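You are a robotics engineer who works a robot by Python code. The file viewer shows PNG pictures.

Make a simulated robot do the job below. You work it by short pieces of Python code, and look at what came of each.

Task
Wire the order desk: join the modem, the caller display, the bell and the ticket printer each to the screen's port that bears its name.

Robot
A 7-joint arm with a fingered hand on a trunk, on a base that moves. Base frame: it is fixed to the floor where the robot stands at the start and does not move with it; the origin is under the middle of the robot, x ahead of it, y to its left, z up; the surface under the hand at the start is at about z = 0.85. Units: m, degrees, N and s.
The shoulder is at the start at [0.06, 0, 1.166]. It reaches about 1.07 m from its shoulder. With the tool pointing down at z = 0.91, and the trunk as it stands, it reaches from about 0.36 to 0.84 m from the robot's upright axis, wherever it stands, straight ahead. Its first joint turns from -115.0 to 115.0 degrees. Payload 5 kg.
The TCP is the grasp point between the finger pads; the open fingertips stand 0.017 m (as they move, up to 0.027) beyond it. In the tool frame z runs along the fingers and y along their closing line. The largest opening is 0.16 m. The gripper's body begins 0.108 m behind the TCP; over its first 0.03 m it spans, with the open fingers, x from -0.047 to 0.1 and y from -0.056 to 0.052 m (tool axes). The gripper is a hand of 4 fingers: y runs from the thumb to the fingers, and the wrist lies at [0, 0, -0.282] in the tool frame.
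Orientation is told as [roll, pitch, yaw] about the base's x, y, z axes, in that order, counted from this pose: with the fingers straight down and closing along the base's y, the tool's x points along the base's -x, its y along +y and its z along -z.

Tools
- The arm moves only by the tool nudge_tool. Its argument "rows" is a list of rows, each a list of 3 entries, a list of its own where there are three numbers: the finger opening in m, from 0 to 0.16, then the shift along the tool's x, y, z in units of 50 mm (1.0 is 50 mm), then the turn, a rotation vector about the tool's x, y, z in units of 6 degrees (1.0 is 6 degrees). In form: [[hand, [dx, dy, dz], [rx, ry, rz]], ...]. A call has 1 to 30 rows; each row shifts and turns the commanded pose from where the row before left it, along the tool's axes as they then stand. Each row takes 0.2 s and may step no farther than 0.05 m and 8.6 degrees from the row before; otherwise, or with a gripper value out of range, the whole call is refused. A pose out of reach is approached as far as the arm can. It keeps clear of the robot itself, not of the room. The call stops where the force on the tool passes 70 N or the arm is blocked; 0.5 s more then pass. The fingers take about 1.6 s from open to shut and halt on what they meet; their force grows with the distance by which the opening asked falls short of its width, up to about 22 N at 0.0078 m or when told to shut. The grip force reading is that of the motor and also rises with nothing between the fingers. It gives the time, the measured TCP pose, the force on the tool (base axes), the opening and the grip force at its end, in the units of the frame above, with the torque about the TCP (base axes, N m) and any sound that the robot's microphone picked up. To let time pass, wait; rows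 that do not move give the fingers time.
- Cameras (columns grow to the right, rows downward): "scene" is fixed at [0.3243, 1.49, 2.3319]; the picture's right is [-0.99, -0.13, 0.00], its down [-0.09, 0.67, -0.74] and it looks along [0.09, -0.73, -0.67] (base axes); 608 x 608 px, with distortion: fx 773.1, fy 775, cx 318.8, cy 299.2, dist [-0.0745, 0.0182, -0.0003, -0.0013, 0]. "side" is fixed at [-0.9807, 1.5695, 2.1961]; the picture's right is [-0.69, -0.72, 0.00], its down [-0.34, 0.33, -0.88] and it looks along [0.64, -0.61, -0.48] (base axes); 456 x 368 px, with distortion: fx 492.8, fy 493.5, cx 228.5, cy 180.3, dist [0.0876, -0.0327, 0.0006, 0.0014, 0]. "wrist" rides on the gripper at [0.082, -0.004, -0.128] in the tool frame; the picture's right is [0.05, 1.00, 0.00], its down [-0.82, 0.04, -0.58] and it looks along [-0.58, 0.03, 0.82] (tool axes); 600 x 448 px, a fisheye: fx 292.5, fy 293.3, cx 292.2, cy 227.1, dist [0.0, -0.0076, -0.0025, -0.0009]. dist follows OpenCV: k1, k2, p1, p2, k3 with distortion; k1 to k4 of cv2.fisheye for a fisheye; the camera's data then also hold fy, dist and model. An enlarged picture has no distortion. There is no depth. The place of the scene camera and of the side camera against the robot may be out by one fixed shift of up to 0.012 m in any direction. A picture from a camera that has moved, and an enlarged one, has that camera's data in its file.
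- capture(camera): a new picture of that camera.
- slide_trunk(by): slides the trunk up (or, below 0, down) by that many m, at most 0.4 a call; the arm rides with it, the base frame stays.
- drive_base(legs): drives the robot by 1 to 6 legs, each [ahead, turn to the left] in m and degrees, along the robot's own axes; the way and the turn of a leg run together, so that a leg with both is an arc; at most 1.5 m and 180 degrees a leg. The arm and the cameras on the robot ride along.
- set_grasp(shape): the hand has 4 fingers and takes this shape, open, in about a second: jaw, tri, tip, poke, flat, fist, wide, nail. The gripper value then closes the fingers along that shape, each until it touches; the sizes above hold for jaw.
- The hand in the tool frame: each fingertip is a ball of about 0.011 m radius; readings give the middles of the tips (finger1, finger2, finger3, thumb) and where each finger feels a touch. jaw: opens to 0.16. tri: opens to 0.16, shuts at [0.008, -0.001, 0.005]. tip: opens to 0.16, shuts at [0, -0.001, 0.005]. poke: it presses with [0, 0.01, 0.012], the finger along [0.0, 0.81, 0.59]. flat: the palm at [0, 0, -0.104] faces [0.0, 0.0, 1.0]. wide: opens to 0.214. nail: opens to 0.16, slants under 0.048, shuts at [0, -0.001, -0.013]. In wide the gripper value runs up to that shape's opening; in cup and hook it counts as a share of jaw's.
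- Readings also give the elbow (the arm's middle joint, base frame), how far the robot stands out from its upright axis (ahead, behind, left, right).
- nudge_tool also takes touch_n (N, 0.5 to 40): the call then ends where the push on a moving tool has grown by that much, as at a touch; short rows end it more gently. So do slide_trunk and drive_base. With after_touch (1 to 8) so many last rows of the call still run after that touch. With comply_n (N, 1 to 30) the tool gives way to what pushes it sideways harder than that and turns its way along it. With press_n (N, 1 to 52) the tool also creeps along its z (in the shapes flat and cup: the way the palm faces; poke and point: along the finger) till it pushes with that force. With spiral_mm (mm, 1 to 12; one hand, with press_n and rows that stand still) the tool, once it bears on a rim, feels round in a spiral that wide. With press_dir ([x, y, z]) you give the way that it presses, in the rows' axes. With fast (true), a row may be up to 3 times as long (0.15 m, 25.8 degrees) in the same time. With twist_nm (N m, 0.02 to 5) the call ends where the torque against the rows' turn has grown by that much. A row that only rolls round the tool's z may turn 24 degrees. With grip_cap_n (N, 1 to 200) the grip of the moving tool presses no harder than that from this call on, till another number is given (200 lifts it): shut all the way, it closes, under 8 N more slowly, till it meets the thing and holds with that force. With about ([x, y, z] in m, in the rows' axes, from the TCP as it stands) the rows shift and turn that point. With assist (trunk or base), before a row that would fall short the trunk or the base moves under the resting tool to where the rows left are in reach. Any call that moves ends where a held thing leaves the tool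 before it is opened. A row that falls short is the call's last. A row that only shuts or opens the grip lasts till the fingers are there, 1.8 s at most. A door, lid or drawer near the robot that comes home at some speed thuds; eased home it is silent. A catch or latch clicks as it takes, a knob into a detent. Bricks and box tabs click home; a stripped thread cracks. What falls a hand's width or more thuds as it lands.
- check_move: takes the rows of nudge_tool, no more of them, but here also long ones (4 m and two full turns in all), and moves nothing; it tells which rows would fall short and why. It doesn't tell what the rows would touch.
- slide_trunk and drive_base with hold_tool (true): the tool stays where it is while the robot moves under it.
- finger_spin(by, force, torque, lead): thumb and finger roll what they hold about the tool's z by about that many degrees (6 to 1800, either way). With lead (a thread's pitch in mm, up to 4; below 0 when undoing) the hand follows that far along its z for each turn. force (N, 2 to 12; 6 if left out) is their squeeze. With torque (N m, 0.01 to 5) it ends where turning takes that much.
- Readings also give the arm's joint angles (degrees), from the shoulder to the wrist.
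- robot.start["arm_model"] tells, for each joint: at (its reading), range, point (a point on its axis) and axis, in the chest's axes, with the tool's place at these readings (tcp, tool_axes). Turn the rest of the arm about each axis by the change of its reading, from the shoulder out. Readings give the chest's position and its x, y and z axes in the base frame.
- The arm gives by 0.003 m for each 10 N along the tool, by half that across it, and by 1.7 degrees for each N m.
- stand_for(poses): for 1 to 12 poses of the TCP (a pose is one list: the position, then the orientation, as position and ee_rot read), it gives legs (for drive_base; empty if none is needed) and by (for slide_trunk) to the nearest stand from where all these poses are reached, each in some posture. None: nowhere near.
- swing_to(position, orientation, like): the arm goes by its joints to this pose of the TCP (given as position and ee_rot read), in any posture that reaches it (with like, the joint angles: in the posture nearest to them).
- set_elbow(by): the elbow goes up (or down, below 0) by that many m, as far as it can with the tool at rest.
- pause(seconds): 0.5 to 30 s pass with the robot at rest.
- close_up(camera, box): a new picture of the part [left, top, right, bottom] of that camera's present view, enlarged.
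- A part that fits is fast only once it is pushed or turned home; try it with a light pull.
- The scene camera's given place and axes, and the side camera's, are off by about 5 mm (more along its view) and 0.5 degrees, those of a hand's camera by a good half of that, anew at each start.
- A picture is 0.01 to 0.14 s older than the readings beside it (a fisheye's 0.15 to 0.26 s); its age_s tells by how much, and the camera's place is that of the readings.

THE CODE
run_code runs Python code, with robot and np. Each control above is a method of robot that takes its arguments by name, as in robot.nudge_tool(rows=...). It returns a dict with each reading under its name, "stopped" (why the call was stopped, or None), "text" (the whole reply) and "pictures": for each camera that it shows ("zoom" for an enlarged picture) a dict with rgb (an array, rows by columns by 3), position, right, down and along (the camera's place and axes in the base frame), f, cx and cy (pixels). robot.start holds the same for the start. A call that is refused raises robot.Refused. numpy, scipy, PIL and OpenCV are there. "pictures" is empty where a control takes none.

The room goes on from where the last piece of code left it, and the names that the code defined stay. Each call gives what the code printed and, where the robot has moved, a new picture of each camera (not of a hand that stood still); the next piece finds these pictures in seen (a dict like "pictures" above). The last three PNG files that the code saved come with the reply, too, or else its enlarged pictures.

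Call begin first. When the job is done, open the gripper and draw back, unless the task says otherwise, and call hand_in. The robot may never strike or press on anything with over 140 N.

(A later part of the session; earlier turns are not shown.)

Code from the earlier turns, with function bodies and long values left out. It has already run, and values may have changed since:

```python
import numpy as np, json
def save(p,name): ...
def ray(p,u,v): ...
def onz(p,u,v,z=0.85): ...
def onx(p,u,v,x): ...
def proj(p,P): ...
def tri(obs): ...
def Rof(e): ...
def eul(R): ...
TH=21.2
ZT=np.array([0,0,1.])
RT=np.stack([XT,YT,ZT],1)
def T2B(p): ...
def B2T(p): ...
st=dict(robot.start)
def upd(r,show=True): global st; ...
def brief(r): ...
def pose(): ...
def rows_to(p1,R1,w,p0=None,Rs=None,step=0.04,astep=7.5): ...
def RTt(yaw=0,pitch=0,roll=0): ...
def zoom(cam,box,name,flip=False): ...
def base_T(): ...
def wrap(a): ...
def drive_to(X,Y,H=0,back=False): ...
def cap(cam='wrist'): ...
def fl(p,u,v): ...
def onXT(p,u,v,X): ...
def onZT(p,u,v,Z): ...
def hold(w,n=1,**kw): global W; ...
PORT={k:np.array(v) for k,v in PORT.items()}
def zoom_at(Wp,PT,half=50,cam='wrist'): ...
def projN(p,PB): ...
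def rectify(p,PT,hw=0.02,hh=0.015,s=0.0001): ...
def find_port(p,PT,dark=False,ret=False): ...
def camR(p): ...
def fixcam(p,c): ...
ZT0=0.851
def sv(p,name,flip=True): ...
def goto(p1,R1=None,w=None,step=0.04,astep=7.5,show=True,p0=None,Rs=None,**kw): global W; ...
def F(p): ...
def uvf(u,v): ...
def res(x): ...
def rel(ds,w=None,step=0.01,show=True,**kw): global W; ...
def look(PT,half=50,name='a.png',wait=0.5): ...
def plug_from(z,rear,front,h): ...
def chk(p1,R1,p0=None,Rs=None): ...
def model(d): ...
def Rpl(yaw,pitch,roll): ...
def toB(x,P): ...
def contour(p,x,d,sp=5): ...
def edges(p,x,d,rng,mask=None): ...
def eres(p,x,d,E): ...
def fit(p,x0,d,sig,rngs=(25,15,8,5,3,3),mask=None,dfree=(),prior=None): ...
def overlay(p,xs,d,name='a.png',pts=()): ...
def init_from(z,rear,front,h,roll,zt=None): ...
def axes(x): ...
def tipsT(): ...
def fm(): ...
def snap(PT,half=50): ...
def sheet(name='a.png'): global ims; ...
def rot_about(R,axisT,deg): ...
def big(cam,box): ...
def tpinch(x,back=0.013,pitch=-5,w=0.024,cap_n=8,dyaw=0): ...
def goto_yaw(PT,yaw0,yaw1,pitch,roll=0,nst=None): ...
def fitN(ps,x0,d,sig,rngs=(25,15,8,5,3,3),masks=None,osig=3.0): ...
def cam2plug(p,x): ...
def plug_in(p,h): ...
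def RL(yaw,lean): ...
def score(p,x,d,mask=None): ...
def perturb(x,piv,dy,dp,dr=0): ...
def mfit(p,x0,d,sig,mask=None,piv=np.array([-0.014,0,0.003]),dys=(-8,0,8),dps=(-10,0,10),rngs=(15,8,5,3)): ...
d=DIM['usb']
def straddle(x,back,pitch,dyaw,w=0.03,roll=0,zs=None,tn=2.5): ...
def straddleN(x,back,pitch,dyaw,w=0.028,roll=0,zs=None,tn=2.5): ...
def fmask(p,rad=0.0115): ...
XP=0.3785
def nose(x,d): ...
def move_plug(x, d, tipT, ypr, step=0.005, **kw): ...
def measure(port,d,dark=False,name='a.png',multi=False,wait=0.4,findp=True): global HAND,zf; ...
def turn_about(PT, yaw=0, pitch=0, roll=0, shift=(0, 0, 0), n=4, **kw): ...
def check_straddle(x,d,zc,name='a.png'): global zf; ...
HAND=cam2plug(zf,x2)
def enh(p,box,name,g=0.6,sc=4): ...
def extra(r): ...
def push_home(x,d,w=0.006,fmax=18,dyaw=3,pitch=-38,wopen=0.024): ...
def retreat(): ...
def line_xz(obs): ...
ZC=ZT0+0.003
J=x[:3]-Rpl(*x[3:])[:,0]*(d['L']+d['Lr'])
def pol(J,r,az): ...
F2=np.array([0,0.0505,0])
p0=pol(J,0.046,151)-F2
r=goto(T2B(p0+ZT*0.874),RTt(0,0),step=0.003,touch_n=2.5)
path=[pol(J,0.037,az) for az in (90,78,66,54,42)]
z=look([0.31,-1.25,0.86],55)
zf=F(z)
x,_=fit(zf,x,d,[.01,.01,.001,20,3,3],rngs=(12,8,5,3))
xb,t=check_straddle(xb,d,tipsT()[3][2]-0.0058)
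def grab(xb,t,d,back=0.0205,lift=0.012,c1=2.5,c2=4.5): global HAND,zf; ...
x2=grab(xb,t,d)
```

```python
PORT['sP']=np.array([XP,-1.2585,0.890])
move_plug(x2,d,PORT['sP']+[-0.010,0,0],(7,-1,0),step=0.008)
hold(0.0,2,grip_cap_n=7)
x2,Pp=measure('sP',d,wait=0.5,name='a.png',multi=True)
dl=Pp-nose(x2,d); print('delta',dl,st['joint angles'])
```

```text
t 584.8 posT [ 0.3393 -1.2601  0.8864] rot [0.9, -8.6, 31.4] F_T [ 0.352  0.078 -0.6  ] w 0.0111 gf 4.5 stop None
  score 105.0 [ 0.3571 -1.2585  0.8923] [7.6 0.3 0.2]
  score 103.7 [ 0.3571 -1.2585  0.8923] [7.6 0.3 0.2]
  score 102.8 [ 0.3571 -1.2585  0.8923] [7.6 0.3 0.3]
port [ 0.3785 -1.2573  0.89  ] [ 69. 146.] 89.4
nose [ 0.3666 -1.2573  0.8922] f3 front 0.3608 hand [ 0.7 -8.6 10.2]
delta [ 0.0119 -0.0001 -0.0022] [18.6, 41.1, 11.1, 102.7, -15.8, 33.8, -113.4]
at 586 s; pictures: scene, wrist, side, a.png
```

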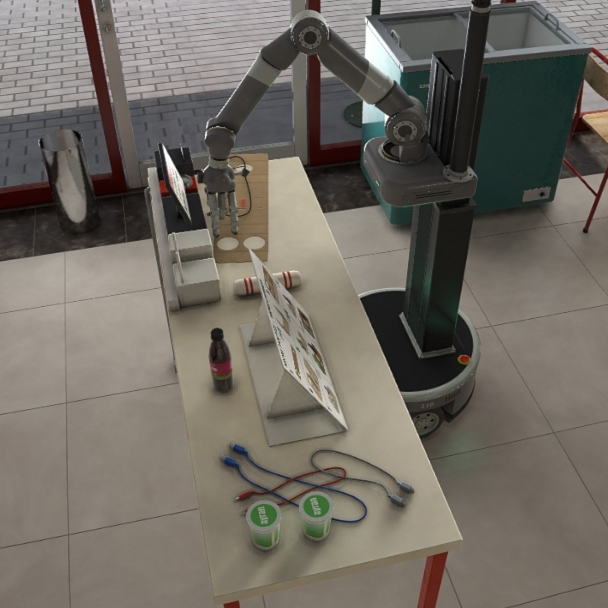

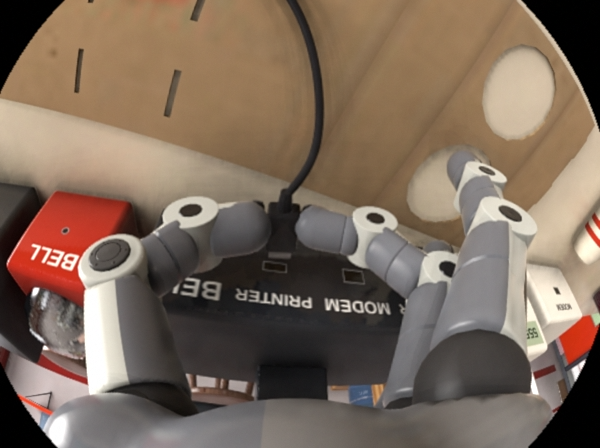

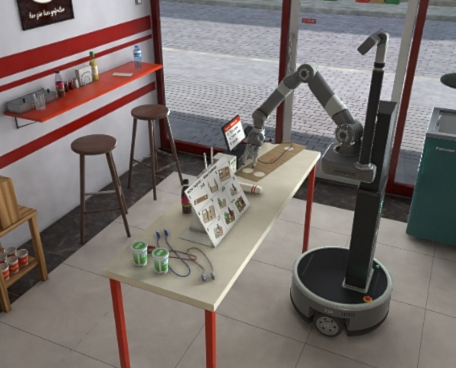

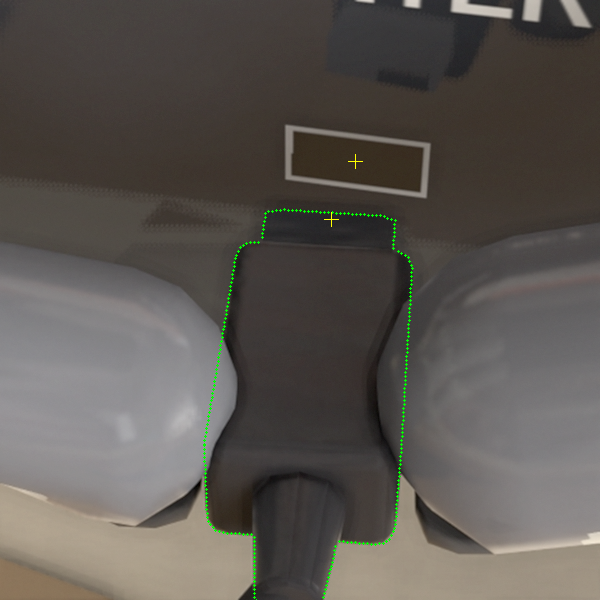

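```python
def step_push(n=8,fmax=11,dx=0.001):
    for i in range(n):
        r=rel([dx,0,0],step=dx,show=False); e=extra(r)
        if r['stopped']: print(r['stopped']); break
        r=upd(robot.pause(seconds=0.5),False); e+=extra(r); f=RT.T@np.array(r['contact_force']); tc=[t is not None for t in (r.get('touch') or [None]*4)]
        print('   X',round(B2T(st['position'])[0],4),np.round(f,1),'w',r['width'],''.join('x' if t else '-' for t in tc),e)
        if f[0]<-fmax or tc[2] or e: break
rel([dl[0]-0.006,dl[1],dl[2]-0.0004],step=0.003,show=False)
x2,Pp=measure('sP',d,wait=0.5,name='b.png'); dl=Pp-nose(x2,d); print('delta',dl)
rel([0.002,dl[1],dl[2]-0.0004],show=False)
r=rel([0.012,0,0],step=0.0007,touch_n=2.5); print(r.get('touch'))
x3,_=measure('sP',d,wait=0.5,findp=False,name='b.png'); enh(zf,(220,180,450,300),'c.png',sc=3)
hold(0.0,2,grip_cap_n=10)
step_push(9,11)
x3,_=measure('sP',d,wait=0,findp=False)
```

```text
fit [ 0.3639 -1.261   0.8893] [ 7.5 -2.8  1.4] n 139 med 0.67 {}
port [ 0.3785 -1.2586  0.8899] [ 68. 145.] 89.2
nose [ 0.3734 -1.2597  0.8898] f3 front 0.3673 hand [ 0.7 -8.6 10.2]
delta [0.0051 0.0011 0.0001]
t 591.4 posT [ 0.3527 -1.2584  0.8823] rot [0.7, -8.6, 31.4] F_T [-0.1921  0.6108 -0.2   ] w 0.0109 gf 7.0 stop stopped in row 13: the force on the tool changed by as much as was asked; the commanded pose now lies on the row's line, as far along as the tool got
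[None, [0.0, 0.0062, -0.0125], None, [-0.0008, -0.0095, -0.0124]]
fit [ 0.3721 -1.2584  0.8896] [ 7.6 -0.8  0.9] n 143 med 0.54 {}
nose [ 0.3816 -1.2572  0.8897] f3 front 0.3752 hand [ 0.7 -8.6 10.2]
   X 0.3529 [-1.6 -0.2  0.1] w 0.0107 -x-x []
   X 0.3534 [-3.4  0.4  0.2] w 0.0107 -x-x []
   X 0.3531 [-5.1 -1.2  1.2] w 0.0108 -x-x []
   X 0.3533 [-5.1 -1.   0.5] w 0.0108 -x-x []
   X 0.3555 [-6.9 -0.2  1.3] w 0.0107 -xxx []
fit [ 0.3724 -1.2596  0.8907] [8.5 0.9 0. ] n 128 med 0.56 {}
nose [ 0.3818 -1.2581  0.8905] f3 front 0.3777 hand [ 0.8 -8.7 10.4]
at 597 s; pictures: scene, wrist, side, b.png, c.png, a.png
```

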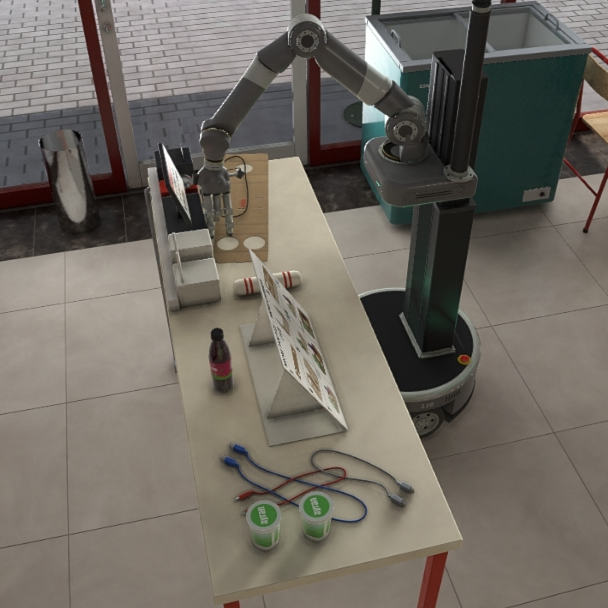

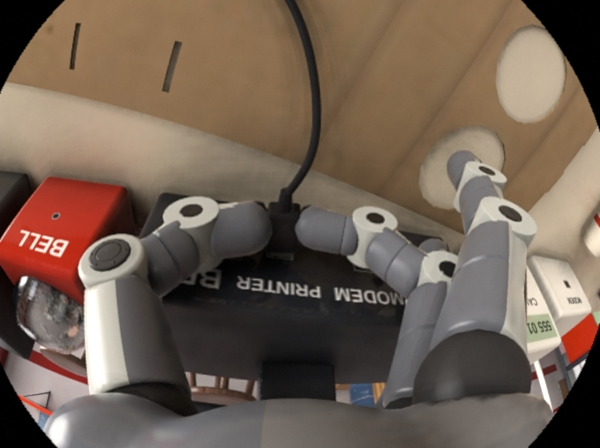

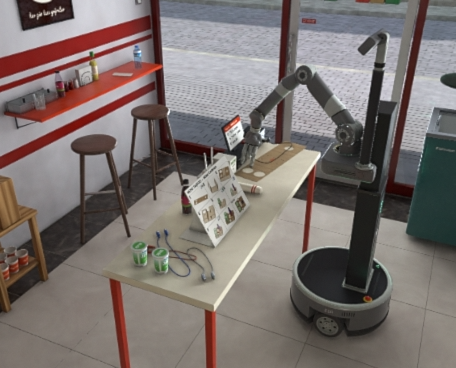

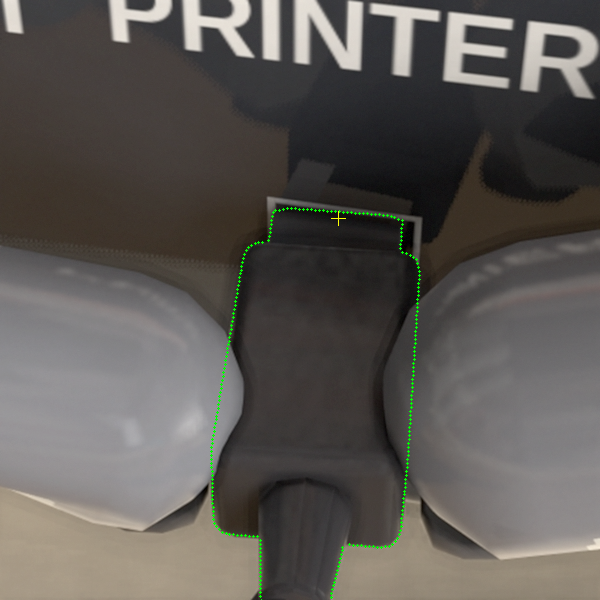

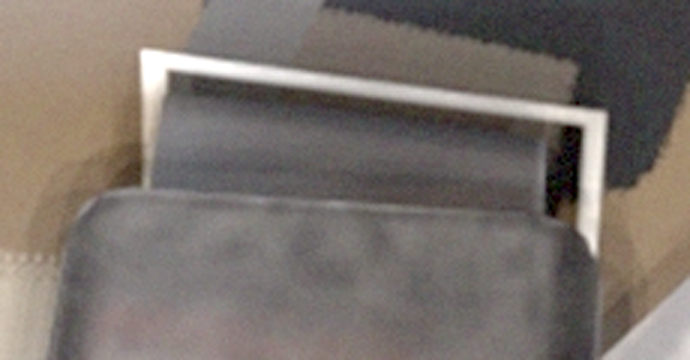

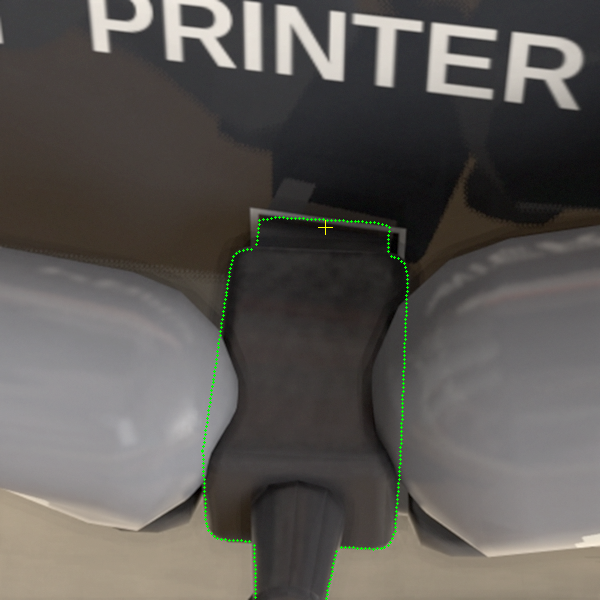

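```python
rel([-0.022,0,0],step=0.002)
hold(0.0,2,grip_cap_n=2.5)
def lay_down(PT,yaw,zs,roll=3,pitch=-5):
    r=goto(T2B([PT[0],PT[1],zs+0.014]),RTt(yaw,pitch,roll),step=0.008,astep=4)
    r=rel([0,0,-0.02],step=0.0008,touch_n=2); print(r.get('touch'))
    hold(0.018,1); hold(0.028,2); rel([0,0,0.016])
lay_down([0.331,-1.36],2,ZT0)
z=look([0.34,-1.36,0.857],50); zf=F(z)
x=mfit(zf,[0.353,-1.36,0.857,0,0,0],d,[.01,.01,.001,20,5,8],dys=(-15,0,15),dps=(0,),rngs=(30,15,8,5,3)); overlay(zf,[x],d,'a.png',pts=tipsT()); xb=x
```

```text
t 599.5 posT [ 0.3357 -1.259   0.8836] rot [0.8, -8.7, 31.6] F_T [-0.295  -0.2074 -0.4   ] w 0.0107 gf 10.3 stop None
t 603.4 posT [ 0.3307 -1.3595  0.8642] rot [2.8, -5.1, 23.1] F_T [-0.2017 -0.2435 -0.3   ] w 0.0114 gf 2.4 stop None
t 607.4 posT [ 0.3291 -1.3594  0.8514] rot [3.1, -5.0, 23.1] F_T [0.5119 0.7668 1.9   ] w 0.0119 gf 2.6 stop stopped in row 17: the force on the tool changed by as much as was asked; the commanded pose now lies on the row's line, as far along as the tool got
[[0.031, 0.1124, 0.0028], [0.0002, 0.0069, -0.0124], None, [0.0003, -0.0087, -0.0114]]
t 610.4 posT [ 0.3306 -1.3603  0.8682] rot [3.0, -5.0, 23.1] F_T [-0.135   0.4814 -0.4   ] w 0.0275 gf 0.1 stop None
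  score 154.6 [ 0.3499 -1.3607  0.8554] [-0.2  4.9  1.1]
  score 153.7 [ 0.3498 -1.3607  0.8556] [-0.2  5.   1.2]
  score 110.7 [ 0.3519 -1.3607  0.8562] [-0.4 -0.7  2.1]
at 611 s; pictures: scene, wrist, side, a.png
```

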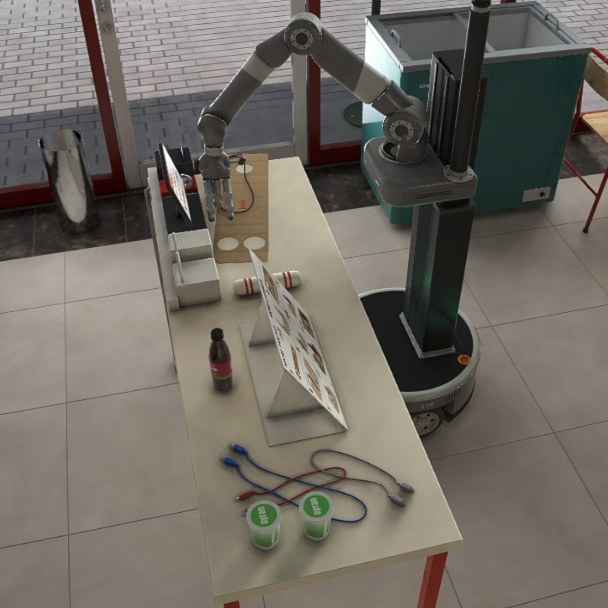

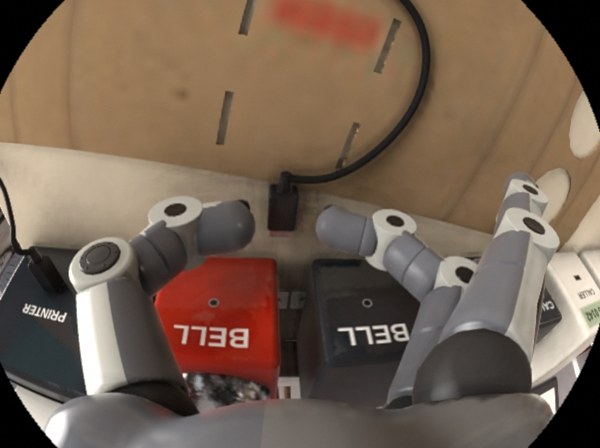

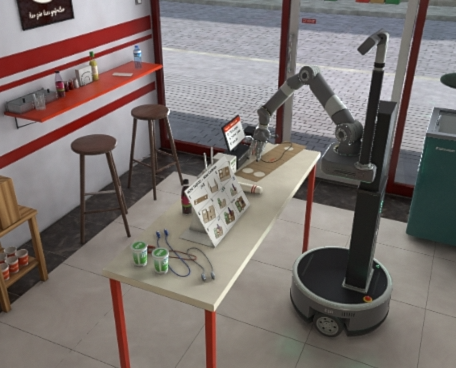

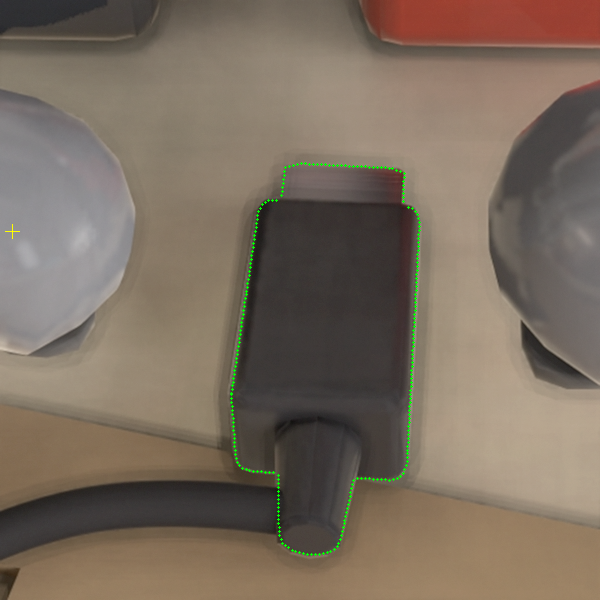

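```python
pc=straddleN(xb,0.012,-3,0,roll=2,tn=2)
hold(0.0,3,grip_cap_n=2.5); print(st['width'],st.get('touch'))
rel([0,0,0.012],step=0.006)
goto(T2B([0.325,-1.235,0.868]),RTt(5,-3,2),step=0.008)
lay_down([0.322,-1.245],5,ZC,roll=2,pitch=-3)
rel([-0.008,0,0])
z=look([0.32,-1.245,0.858],50); zf=F(z)
x=mfit(zf,[0.334,-1.244,0.8585,5,0,0],d,[.01,.01,.001,20,5,8],dys=(-15,0,15),dps=(0,),rngs=(30,15,8,5,3)); overlay(zf,[x],d,'a.png',pts=tipsT()); xb=x
```

```text
t 616.7 posT [ 0.3379 -1.3581  0.8492] rot [2.2, -2.7, 20.9] F_T [-0.6012  0.6622  1.3   ] w 0.0276 gf 0.0 stop stopped in row 15: the force on the tool changed by as much as was asked; the commanded pose now lies on the row's line, as far along as the tool got
[None, None, [-0.0419, 0.1078, -0.0363], [0.0013, -0.0266, -0.0012]]
0.0126 [[0.0305, 0.1163, 0.001], [-0.0004, 0.006, -0.0121], [-0.0423, 0.1018, -0.0322], [-0.0002, -0.0096, -0.0134]]
t 619.0 posT [ 0.3377 -1.3575  0.8614] rot [1.8, -2.6, 21.2] F_T [-0.5232  0.3102 -0.7   ] w 0.0125 gf 2.7 stop None
t 622.6 posT [ 0.3252 -1.2354  0.8677] rot [2.4, -2.9, 25.9] F_T [-0.5746 -0.0989  0.2   ] w 0.0125 gf 2.3 stop None
t 623.3 posT [ 0.3232 -1.2461  0.8695] rot [1.7, -3.4, 26.3] F_T [ 0.2283 -0.5176  0.    ] w 0.0125 gf 3.0 stop None
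t 628.5 posT [ 0.3242 -1.2445  0.8519] rot [2.1, -3.2, 26.2] F_T [ 0.2701 -0.9628  1.4   ] w 0.0125 gf 2.6 stop stopped in row 24: the force on the tool changed by as much as was asked; the commanded pose now lies on the row's line, as far along as the tool got
[[0.0304, 0.1137, 0.003], [0.0004, 0.0053, -0.0119], None, [-0.0006, -0.0112, -0.0148]]
t 631.2 posT [ 0.3236 -1.2449  0.8695] rot [1.7, -3.3, 26.3] F_T [-0.2379 -0.3368 -0.1   ] w 0.0272 gf 0.1 stop None
t 631.9 posT [ 0.3167 -1.2448  0.8694] rot [1.7, -3.3, 26.3] F_T [-0.4147  0.5899  0.5   ] w 0.0272 gf 0.0 stop None
  score 153.2 [ 0.3353 -1.2473  0.8578] [ 4.8  2.5 -1.1]
  score 150.4 [ 0.3352 -1.2473  0.858 ] [ 4.8  2.5 -1.1]
  score 49.1 [ 0.3329 -1.248   0.8587] [-7.   3.2 -2.9]
at 632 s; pictures: scene, wrist, side, a.png
```

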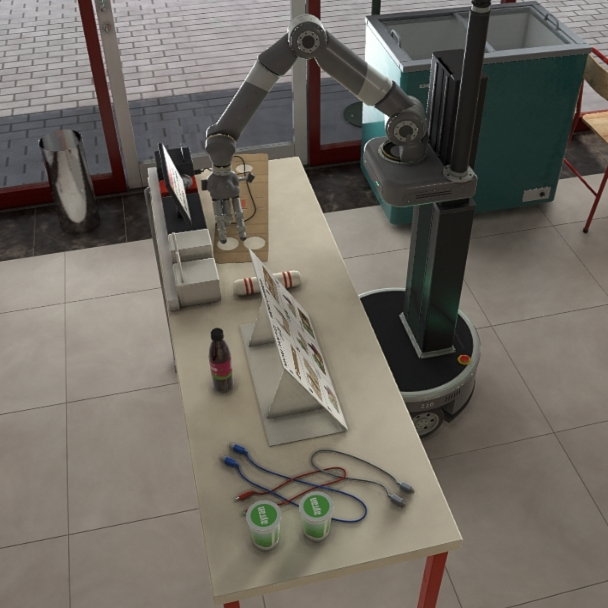

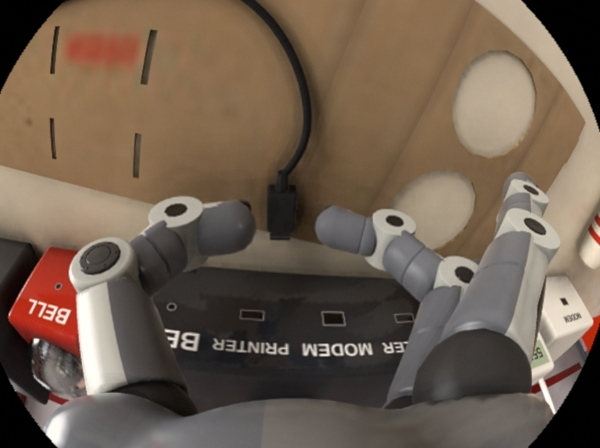

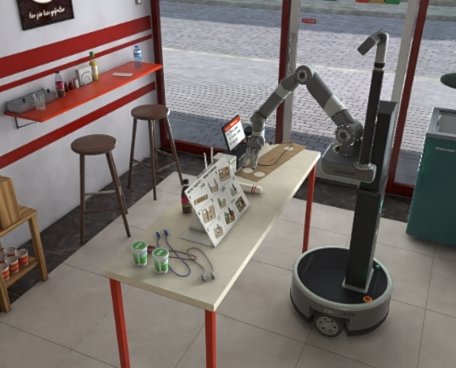

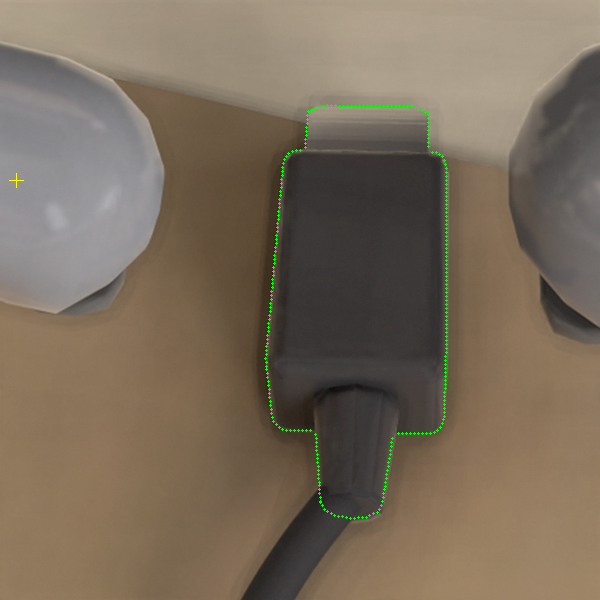

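```python
pc=straddleN(xb,0.019,-4,14,roll=1,tn=2,zs=ZC)
xb,t=check_straddle(xb,d,tipsT()[3][2]-0.0058)
a,n=axes(xb); mid=(t[1]+t[3])/2
rel([ZT*0.0007,a*(-0.0185-mid[0])+n*(0.0003-mid[1]),-ZT*0.0015],show=False); fm()
hold(0.019,2); robot.pause(seconds=.5); snap(pc+a*0.005); print(st['width'],st.get('touch'))
hold(0.0155,2); robot.pause(seconds=.5); snap(pc+a*0.005); print(st['width'],st.get('touch'))
hold(0.0,3,grip_cap_n=2.5); robot.pause(seconds=.5); snap(pc+a*0.005); print(st['width'],st.get('touch'))
sheet('b.png')
```

```text
t 637.9 posT [ 0.3169 -1.2465  0.8513] rot [1.2, -4.1, 40.1] F_T [-0.213   0.8334  1.3   ] w 0.0278 gf 0.0 stop stopped in row 14: the force on the tool changed by as much as was asked; the commanded pose now lies on the row's line, as far along as the tool got
[None, [0.0059, 0.0175, -0.001], None, [0.0032, -0.024, -0.0013]]
fit [ 0.3359 -1.2448  0.8588] [ 5.3  1.6 -1.6] n 221 med 0.41 {}
tips in plug yaw frame [-0.0258  0.0232  0.004 ] [-0.0137 -0.0269  0.0056] mid [-0.0198 -0.0019  0.0048]
   F [0.6 0.1 1.9] touch [None, None, None, [0.0039, -0.0222, -0.0019]] w 0.0283 f2 [ 0.3094 -1.222   0.8646]
0.0243 [[0.0305, 0.115, 0.0014], None, None, [0.0007, -0.025, -0.001]]
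0.0171 [[0.0312, 0.1149, 0.0021], [0.0023, 0.0079, -0.0132], None, [-0.0031, -0.0096, -0.0132]]
0.0148 [[0.0309, 0.1159, 0.0024], [0.0019, 0.0079, -0.0115], None, [-0.0014, -0.0094, -0.0129]]
at 645 s; pictures: scene, wrist, side, a.png, b.png
```

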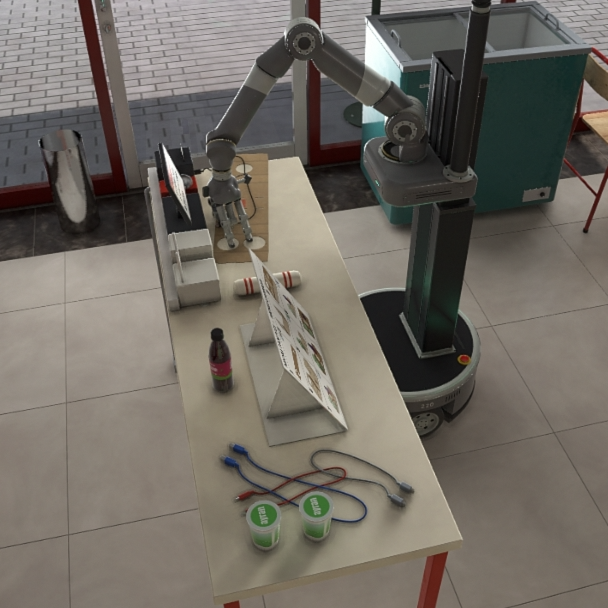

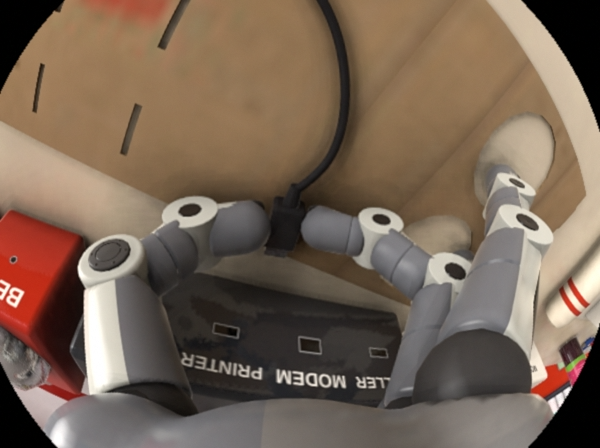

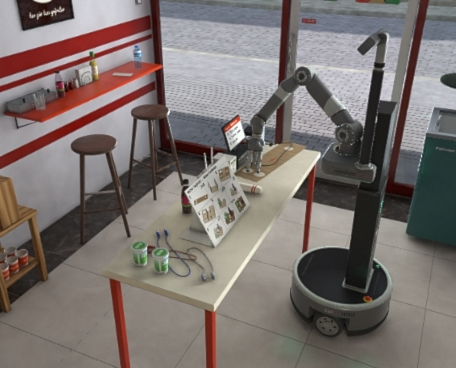

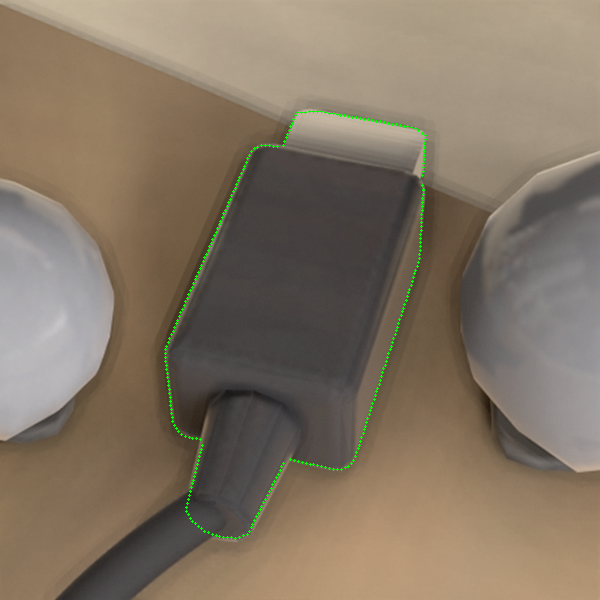

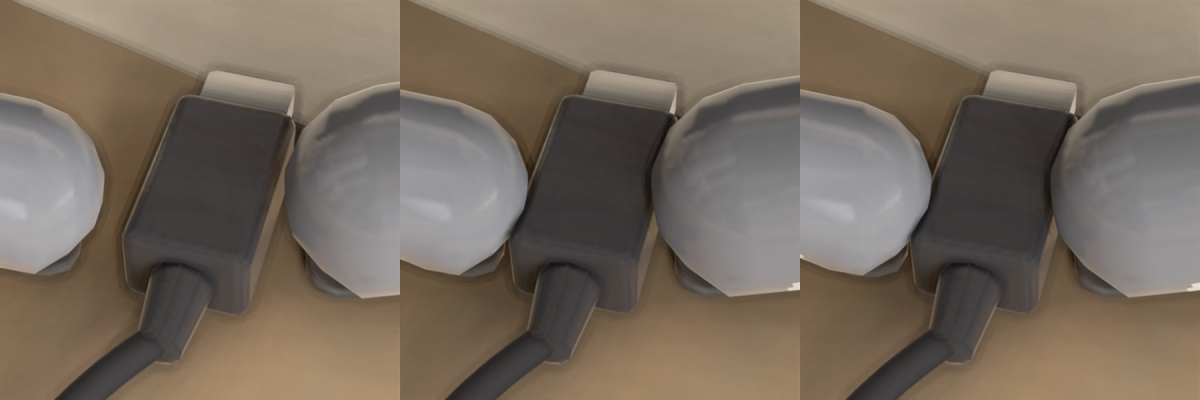

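```python
r=rel([0,0,0.012],step=0.006); hold(0.0,2,grip_cap_n=4.5); print(st['width'],st.get('touch'))
upd(robot.pause(seconds=0.5),False)
zf=F(zoom_at(cap(),xb[:3]-a*0.008+ZT*0.012,50)); x0=xb.copy(); x0[2]+=0.012; x0[3]+=1
x2=mfit(zf,x0,d,[.003,.003,.003,8,8,8],mask=fmask(zf),dys=(-3,3),dps=(-5,5),rngs=(25,15,8,5,3),piv=np.array([-.019,0,.003])); HAND=cam2plug(zf,x2)
print((tipsT()-x2[:3])@Rpl(*x2[3:]))
move_plug(x2,d,PORT['sP']+[-0.008,0.001,0],(1,-1,0),step=0.008)
x2,Pp=measure('sP',d,wait=0.5,name='a.png')
dl=Pp-nose(x2,d); print('delta',dl)
```

```text
t 645.8 posT [ 0.3189 -1.2443  0.8639] rot [1.2, -4.2, 40.0] F_T [-0.5746 -0.0989 -0.5   ] w 0.0147 gf 2.0 stop None
0.0135 [None, [0.0021, 0.0077, -0.0122], None, [-0.0022, -0.0085, -0.0108]]
  score 111.6 [ 0.335  -1.244   0.8687] [9.  2.8 0.4]
  score 111.4 [ 0.3351 -1.244   0.8687] [9.  2.8 0.4]
  score 107.4 [ 0.3345 -1.244   0.8686] [9.5 5.4 1.3]
[[-0.0637  0.0986 -0.0083]
 [-0.0206  0.0183  0.0061]
 [-0.0046  0.11   -0.0013]
 [-0.014  -0.0171  0.0073]]
t 648.4 posT [ 0.3455 -1.2569  0.8834] rot [0.1, -8.0, 32.4] F_T [-0.3006  0.3311  0.5   ] w 0.0135 gf 4.3 stop None
fit [ 0.3622 -1.2558  0.8887] [ 1.4 -3.3  1.2] n 130 med 0.45 {}
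port [ 0.3785 -1.2573  0.8897] [ 69. 145.] 89.5
nose [ 0.3717 -1.2555  0.8893] f3 front 0.3634 hand [ 0.1 -8.  11.3]
delta [ 0.0068 -0.0018  0.0005]
at 649 s; pictures: scene, wrist, side, a.png
```

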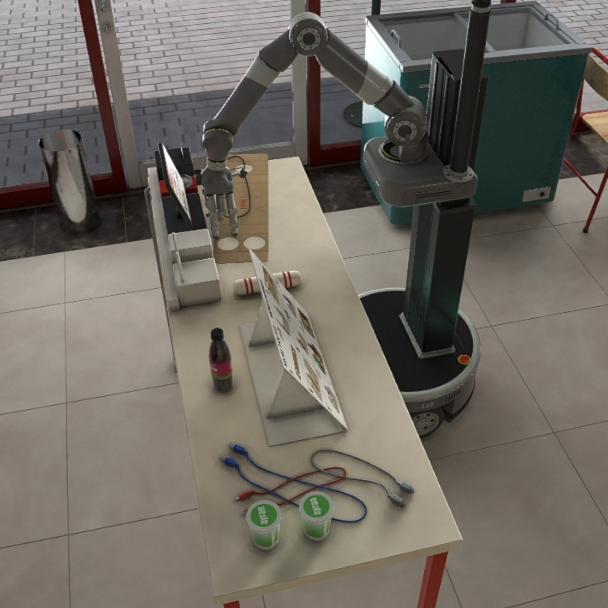

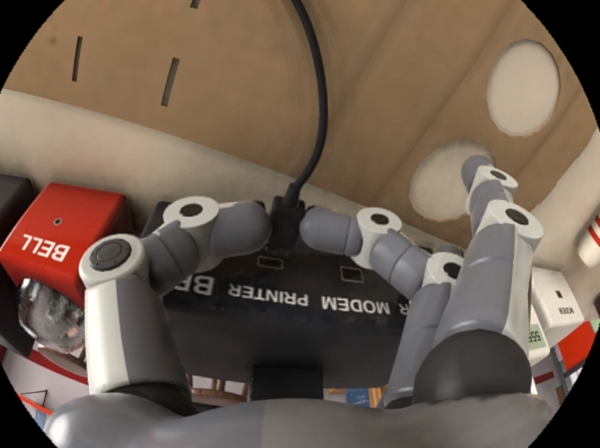

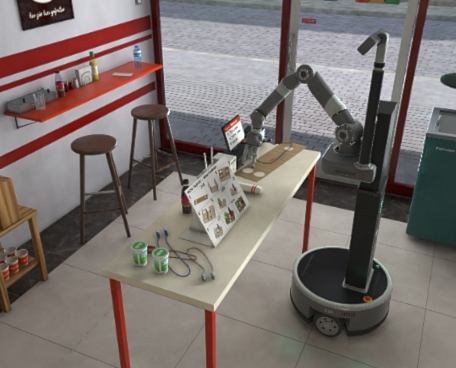

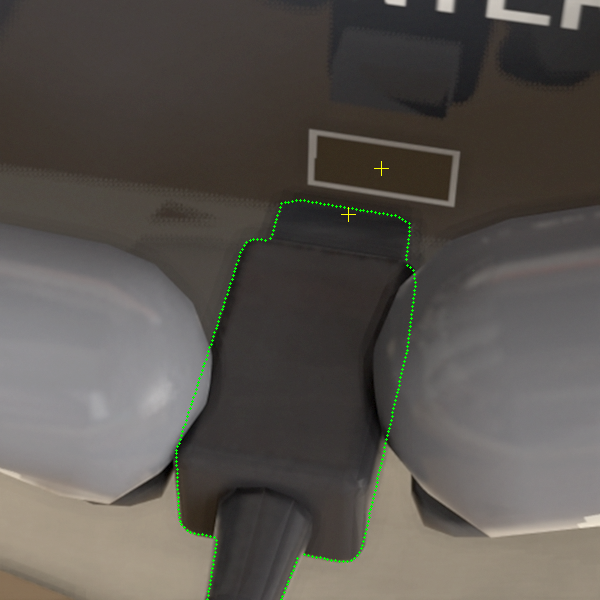

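```python
turn_about(nose(x2,d),yaw=1.5,pitch=1,shift=(0.003,dl[1],dl[2]-0.0003),n=2)
r=rel([0.012,0,0],step=0.0007,touch_n=2.5); print(r.get('touch'))
x3,_=measure('sP',d,wait=0.5,findp=False,name='b.png'); enh(zf,(220,180,450,300),'c.png',sc=3)
hold(0.0,2,grip_cap_n=9)
step_push(10,11)
x3,_=measure('sP',d,wait=0,findp=False)
```

```text
t 649.8 posT [ 0.3492 -1.2602  0.8829] rot [0.3, -6.8, 33.7] F_T [-1.3776  0.3198  0.    ] w 0.0135 gf 4.5 stop None
t 653.4 posT [ 0.356  -1.2598  0.8845] rot [0.3, -6.8, 33.7] F_T [-1.3149 -0.3481  0.3   ] w 0.0134 gf 4.7 stop stopped in row 16: the force on the tool changed by as much as was asked; the commanded pose now lies on the row's line, as far along as the tool got
[None, [0.0008, 0.0071, -0.0121], None, [-0.0015, -0.0094, -0.0119]]
fit [ 0.3729 -1.2582  0.8908] [ 5.3 -7.7 -0.4] n 122 med 0.65 {}
nose [ 0.3823 -1.2573  0.8921] f3 front 0.372 hand [ 0.3 -6.8 12.5]
   X 0.3562 [-2.5 -1.   0.1] w 0.0119 -x-x []
   X 0.3563 [-3.2 -1.6  0.8] w 0.0119 -x-x []
   X 0.3578 [-6.5 -1.6  0.7] w 0.0119 -x-x []
   X 0.358 [-5.3 -1.6  0.9] w 0.012 -x-x []
   X 0.3584 [-8.3 -2.3  1.8] w 0.012 -x-x []
   X 0.3566 [-9.8 -3.2  1.6] w 0.012 -xxx []
fit [ 0.3734 -1.2583  0.8906] [ 5.6 -5.9 -2. ] n 96 med 0.57 {}
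nose [ 0.3829 -1.2574  0.8915] f3 front 0.3764 hand [ 0.3 -7.  12.2]
at 660 s; pictures: scene, wrist, side, b.png, c.png, a.png
```

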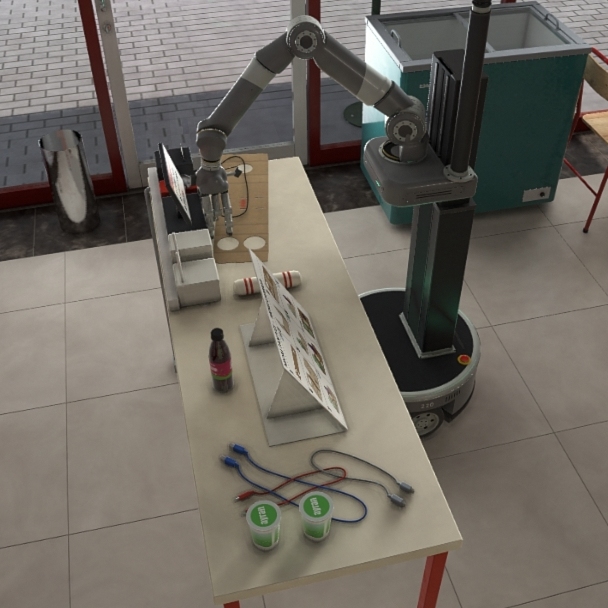

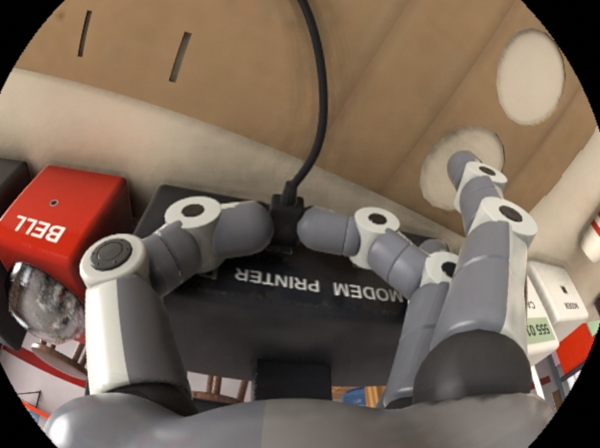

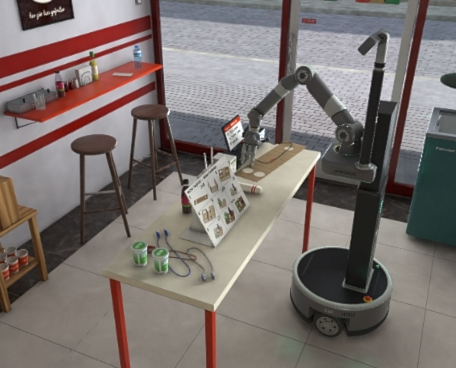

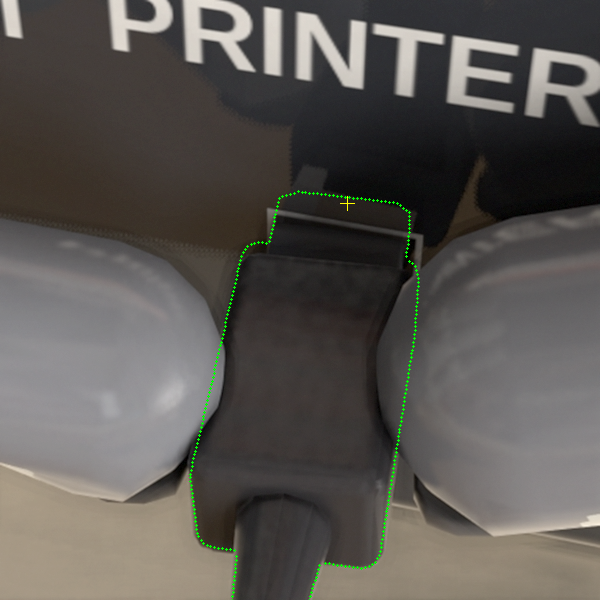

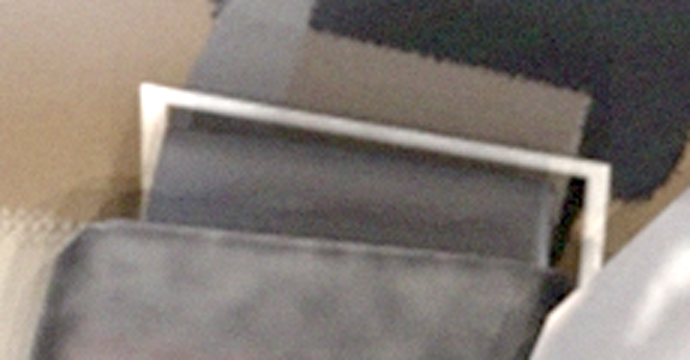

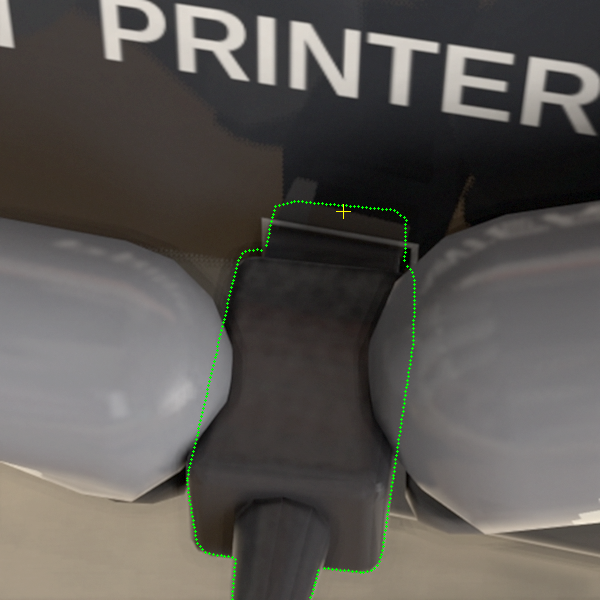

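```python
rel([-0.026,0,0],step=0.002)
hold(0.0,2,grip_cap_n=4.5); print(st['width'],st.get('touch'))
r=goto(T2B([0.20,-1.17,0.90]),RTt(0,-4),step=0.012,astep=4)
r=upd(robot.drive_base(legs=[[-0.22,0]],hold_tool=True)); print(base_T())
r=goto(T2B([0.07,-1.12,0.885]),RTt(-60,-4),step=0.012,astep=5)
r=goto(T2B([0.02,-1.20,0.875]),RTt(-83,-4),step=0.01,astep=5)
r=goto(T2B([0.015,-1.29,0.872]),RTt(-83,-4),step=0.01,astep=5)
x2,_=measure('sP',d,wait=0.5,findp=False,multi=True)
print((tipsT()-x2[:3])@Rpl(*x2[3:]))
```

```text
t 662.9 posT [ 0.336 -1.258  0.883] rot [0.3, -7.0, 33.8] F_T [ 0.4967  0.4509 -0.6   ] w 0.0119 gf 8.9 stop None
0.0116 [None, [0.0009, 0.0079, -0.0112], None, [-0.0021, -0.0086, -0.0111]]
t 667.0 posT [ 0.1995 -1.1701  0.9003] rot [0.2, -3.9, 21.0] F_T [ 0.4758  0.6735 -0.3   ] w 0.0117 gf 4.7 stop None
t 671.9 posT [ 0.1994 -1.1713  0.9005] rot [0.1, -3.9, 21.3] F_T [ 0.2074 -0.295   0.4   ] w 0.012 gf 4.5 stop None
(np.float64(-0.5204964485276793), np.float64(-1.1834683337842518), 0.5)
t 675.0 posT [ 0.0706 -1.1204  0.8854] rot [0.1, -4.1, -38.7] F_T [ 0.4396  0.5803 -0.4   ] w 0.012 gf 4.9 stop None
t 677.2 posT [ 0.0188 -1.1976  0.8733] rot [-0.1, -3.8, -61.9] F_T [0.3464 0.6165 0.4   ] w 0.012 gf 4.6 stop None
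t 679.9 posT [ 0.0155 -1.2904  0.8733] rot [0.2, -4.3, -61.8] F_T [ 0.4967  0.4509 -0.4   ] w 0.012 gf 4.4 stop None
  score 107.5 [ 0.0159 -1.3072  0.8791] [-87.5   4.9  -0.2]
  score 106.8 [ 0.0159 -1.3072  0.8791] [-87.5   4.9  -0.2]
  score 105.9 [ 0.0158 -1.3071  0.8792] [-87.6   5.   -0.2]
nose [ 0.0163 -1.3168  0.8783] f3 front 0.13 hand [ -0.   -4.2 -83. ]
[[-0.054   0.101  -0.0133]
 [-0.0194  0.0164  0.0043]
 [ 0.0056  0.1045 -0.0046]
 [-0.0165 -0.0199  0.0058]]
at 680 s; pictures: scene, wrist, side, a.png
```

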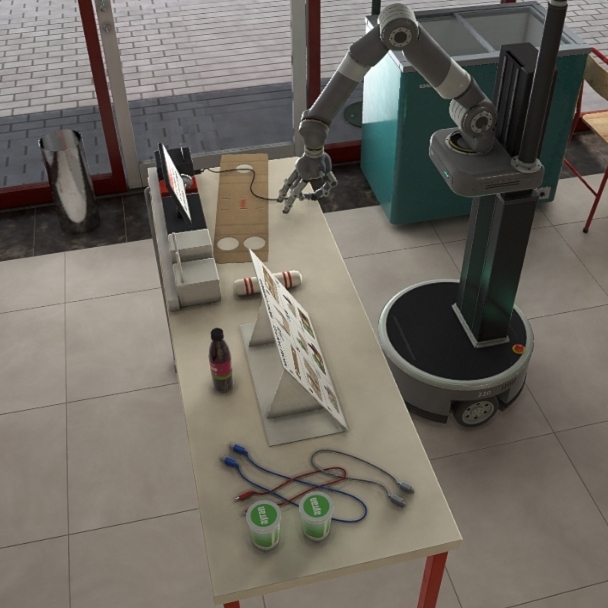

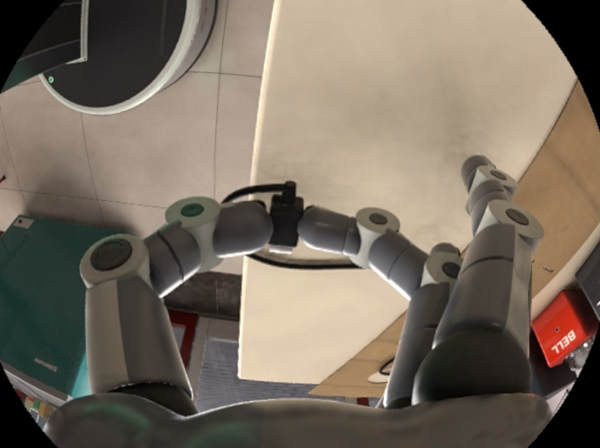

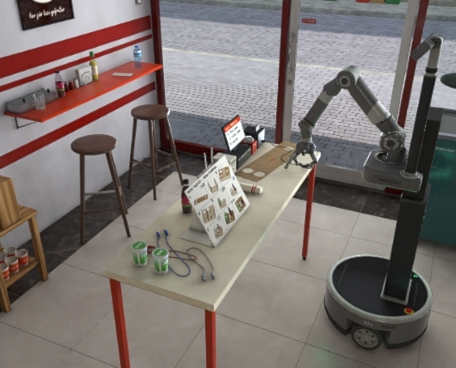

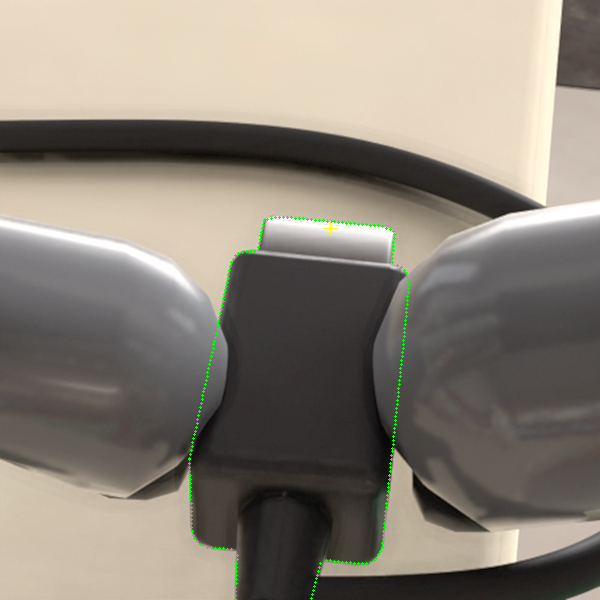

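```python
r=goto(T2B([0.03,-1.15,0.89]),RTt(-70,-4),step=0.012,astep=5)
r=goto(T2B([0.10,-1.10,0.90]),RTt(-30,-4),step=0.012,astep=5)
r=goto(T2B([0.19,-1.14,0.90]),RTt(0,-4),step=0.012,astep=5)
r=upd(robot.drive_base(legs=[[0.21,0]],hold_tool=True)); print(base_T())
r=goto(T2B([0.315,-1.235,0.885]),RTt(8,-4),step=0.012,astep=5)
hold(0.0,2,grip_cap_n=2.5)
lay_down([0.315,-1.245],8,ZC,roll=2,pitch=-3)
z=look([0.32,-1.245,0.858],50); zf=F(z)
x=mfit(zf,[0.333,-1.244,0.8585,4,0,0],d,[.01,.01,.001,20,5,8],dys=(-15,0,15),dps=(0,),rngs=(30,15,8,5,3)); overlay(zf,[x],d,'a.png',pts=tipsT()); xb=x
```

```text
t 683.2 posT [ 0.0306 -1.1502  0.891 ] rot [-0.2, -4.0, -49.0] F_T [ 0.1503 -0.1656 -0.6   ] w 0.012 gf 4.6 stop None
t 685.4 posT [ 0.0993 -1.0996  0.9013] rot [0.3, -4.2, -8.5] F_T [ 0.6012 -0.6622  0.2   ] w 0.012 gf 4.4 stop None
t 687.7 posT [ 0.1896 -1.1408  0.8991] rot [-0.1, -3.9, 20.9] F_T [ 0.86   -0.5481 -0.1   ] w 0.012 gf 4.6 stop None
t 692.4 posT [ 0.1881 -1.1396  0.8973] rot [0.0, -3.5, 21.5] F_T [ 0.2797 -0.1085 -0.3   ] w 0.012 gf 4.7 stop None
(np.float64(-0.31504367249980303), np.float64(-1.1805688816912956), 0.40000000000000213)
t 695.6 posT [ 0.3149 -1.2351  0.8855] rot [0.0, -3.8, 29.0] F_T [ 0.3729 -0.1446 -0.7   ] w 0.012 gf 4.4 stop None
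t 697.5 posT [ 0.3159 -1.2443  0.866 ] rot [2.0, -3.4, 29.3] F_T [-0.274 -0.43  -0.1  ] w 0.0122 gf 2.9 stop None
t 702.8 posT [ 0.3165 -1.2434  0.852 ] rot [2.2, -3.4, 29.3] F_T [ 0.4566 -1.0352  1.5   ] w 0.0123 gf 2.7 stop stopped in row 24: the force on the tool changed by as much as was asked; the commanded pose now lies on the row's line, as far along as the tool got
[[0.0273, 0.1132, 0.0031], [0.0013, 0.0084, -0.0113], None, [-0.001, -0.0075, -0.0123]]
t 705.9 posT [ 0.3163 -1.2452  0.8678] rot [2.1, -3.1, 29.3] F_T [ 0.0209 -0.2226 -0.4   ] w 0.0274 gf 0.2 stop None
  score 168.9 [ 0.332  -1.2446  0.8589] [4.3 1.5 0.3]
  score 167.6 [ 0.332  -1.2446  0.8588] [4.4 1.5 0.2]
  score 116.7 [ 0.3318 -1.2441  0.8589] [5.5 1.5 9.1]
at 706 s; pictures: scene, wrist, side, a.png
```

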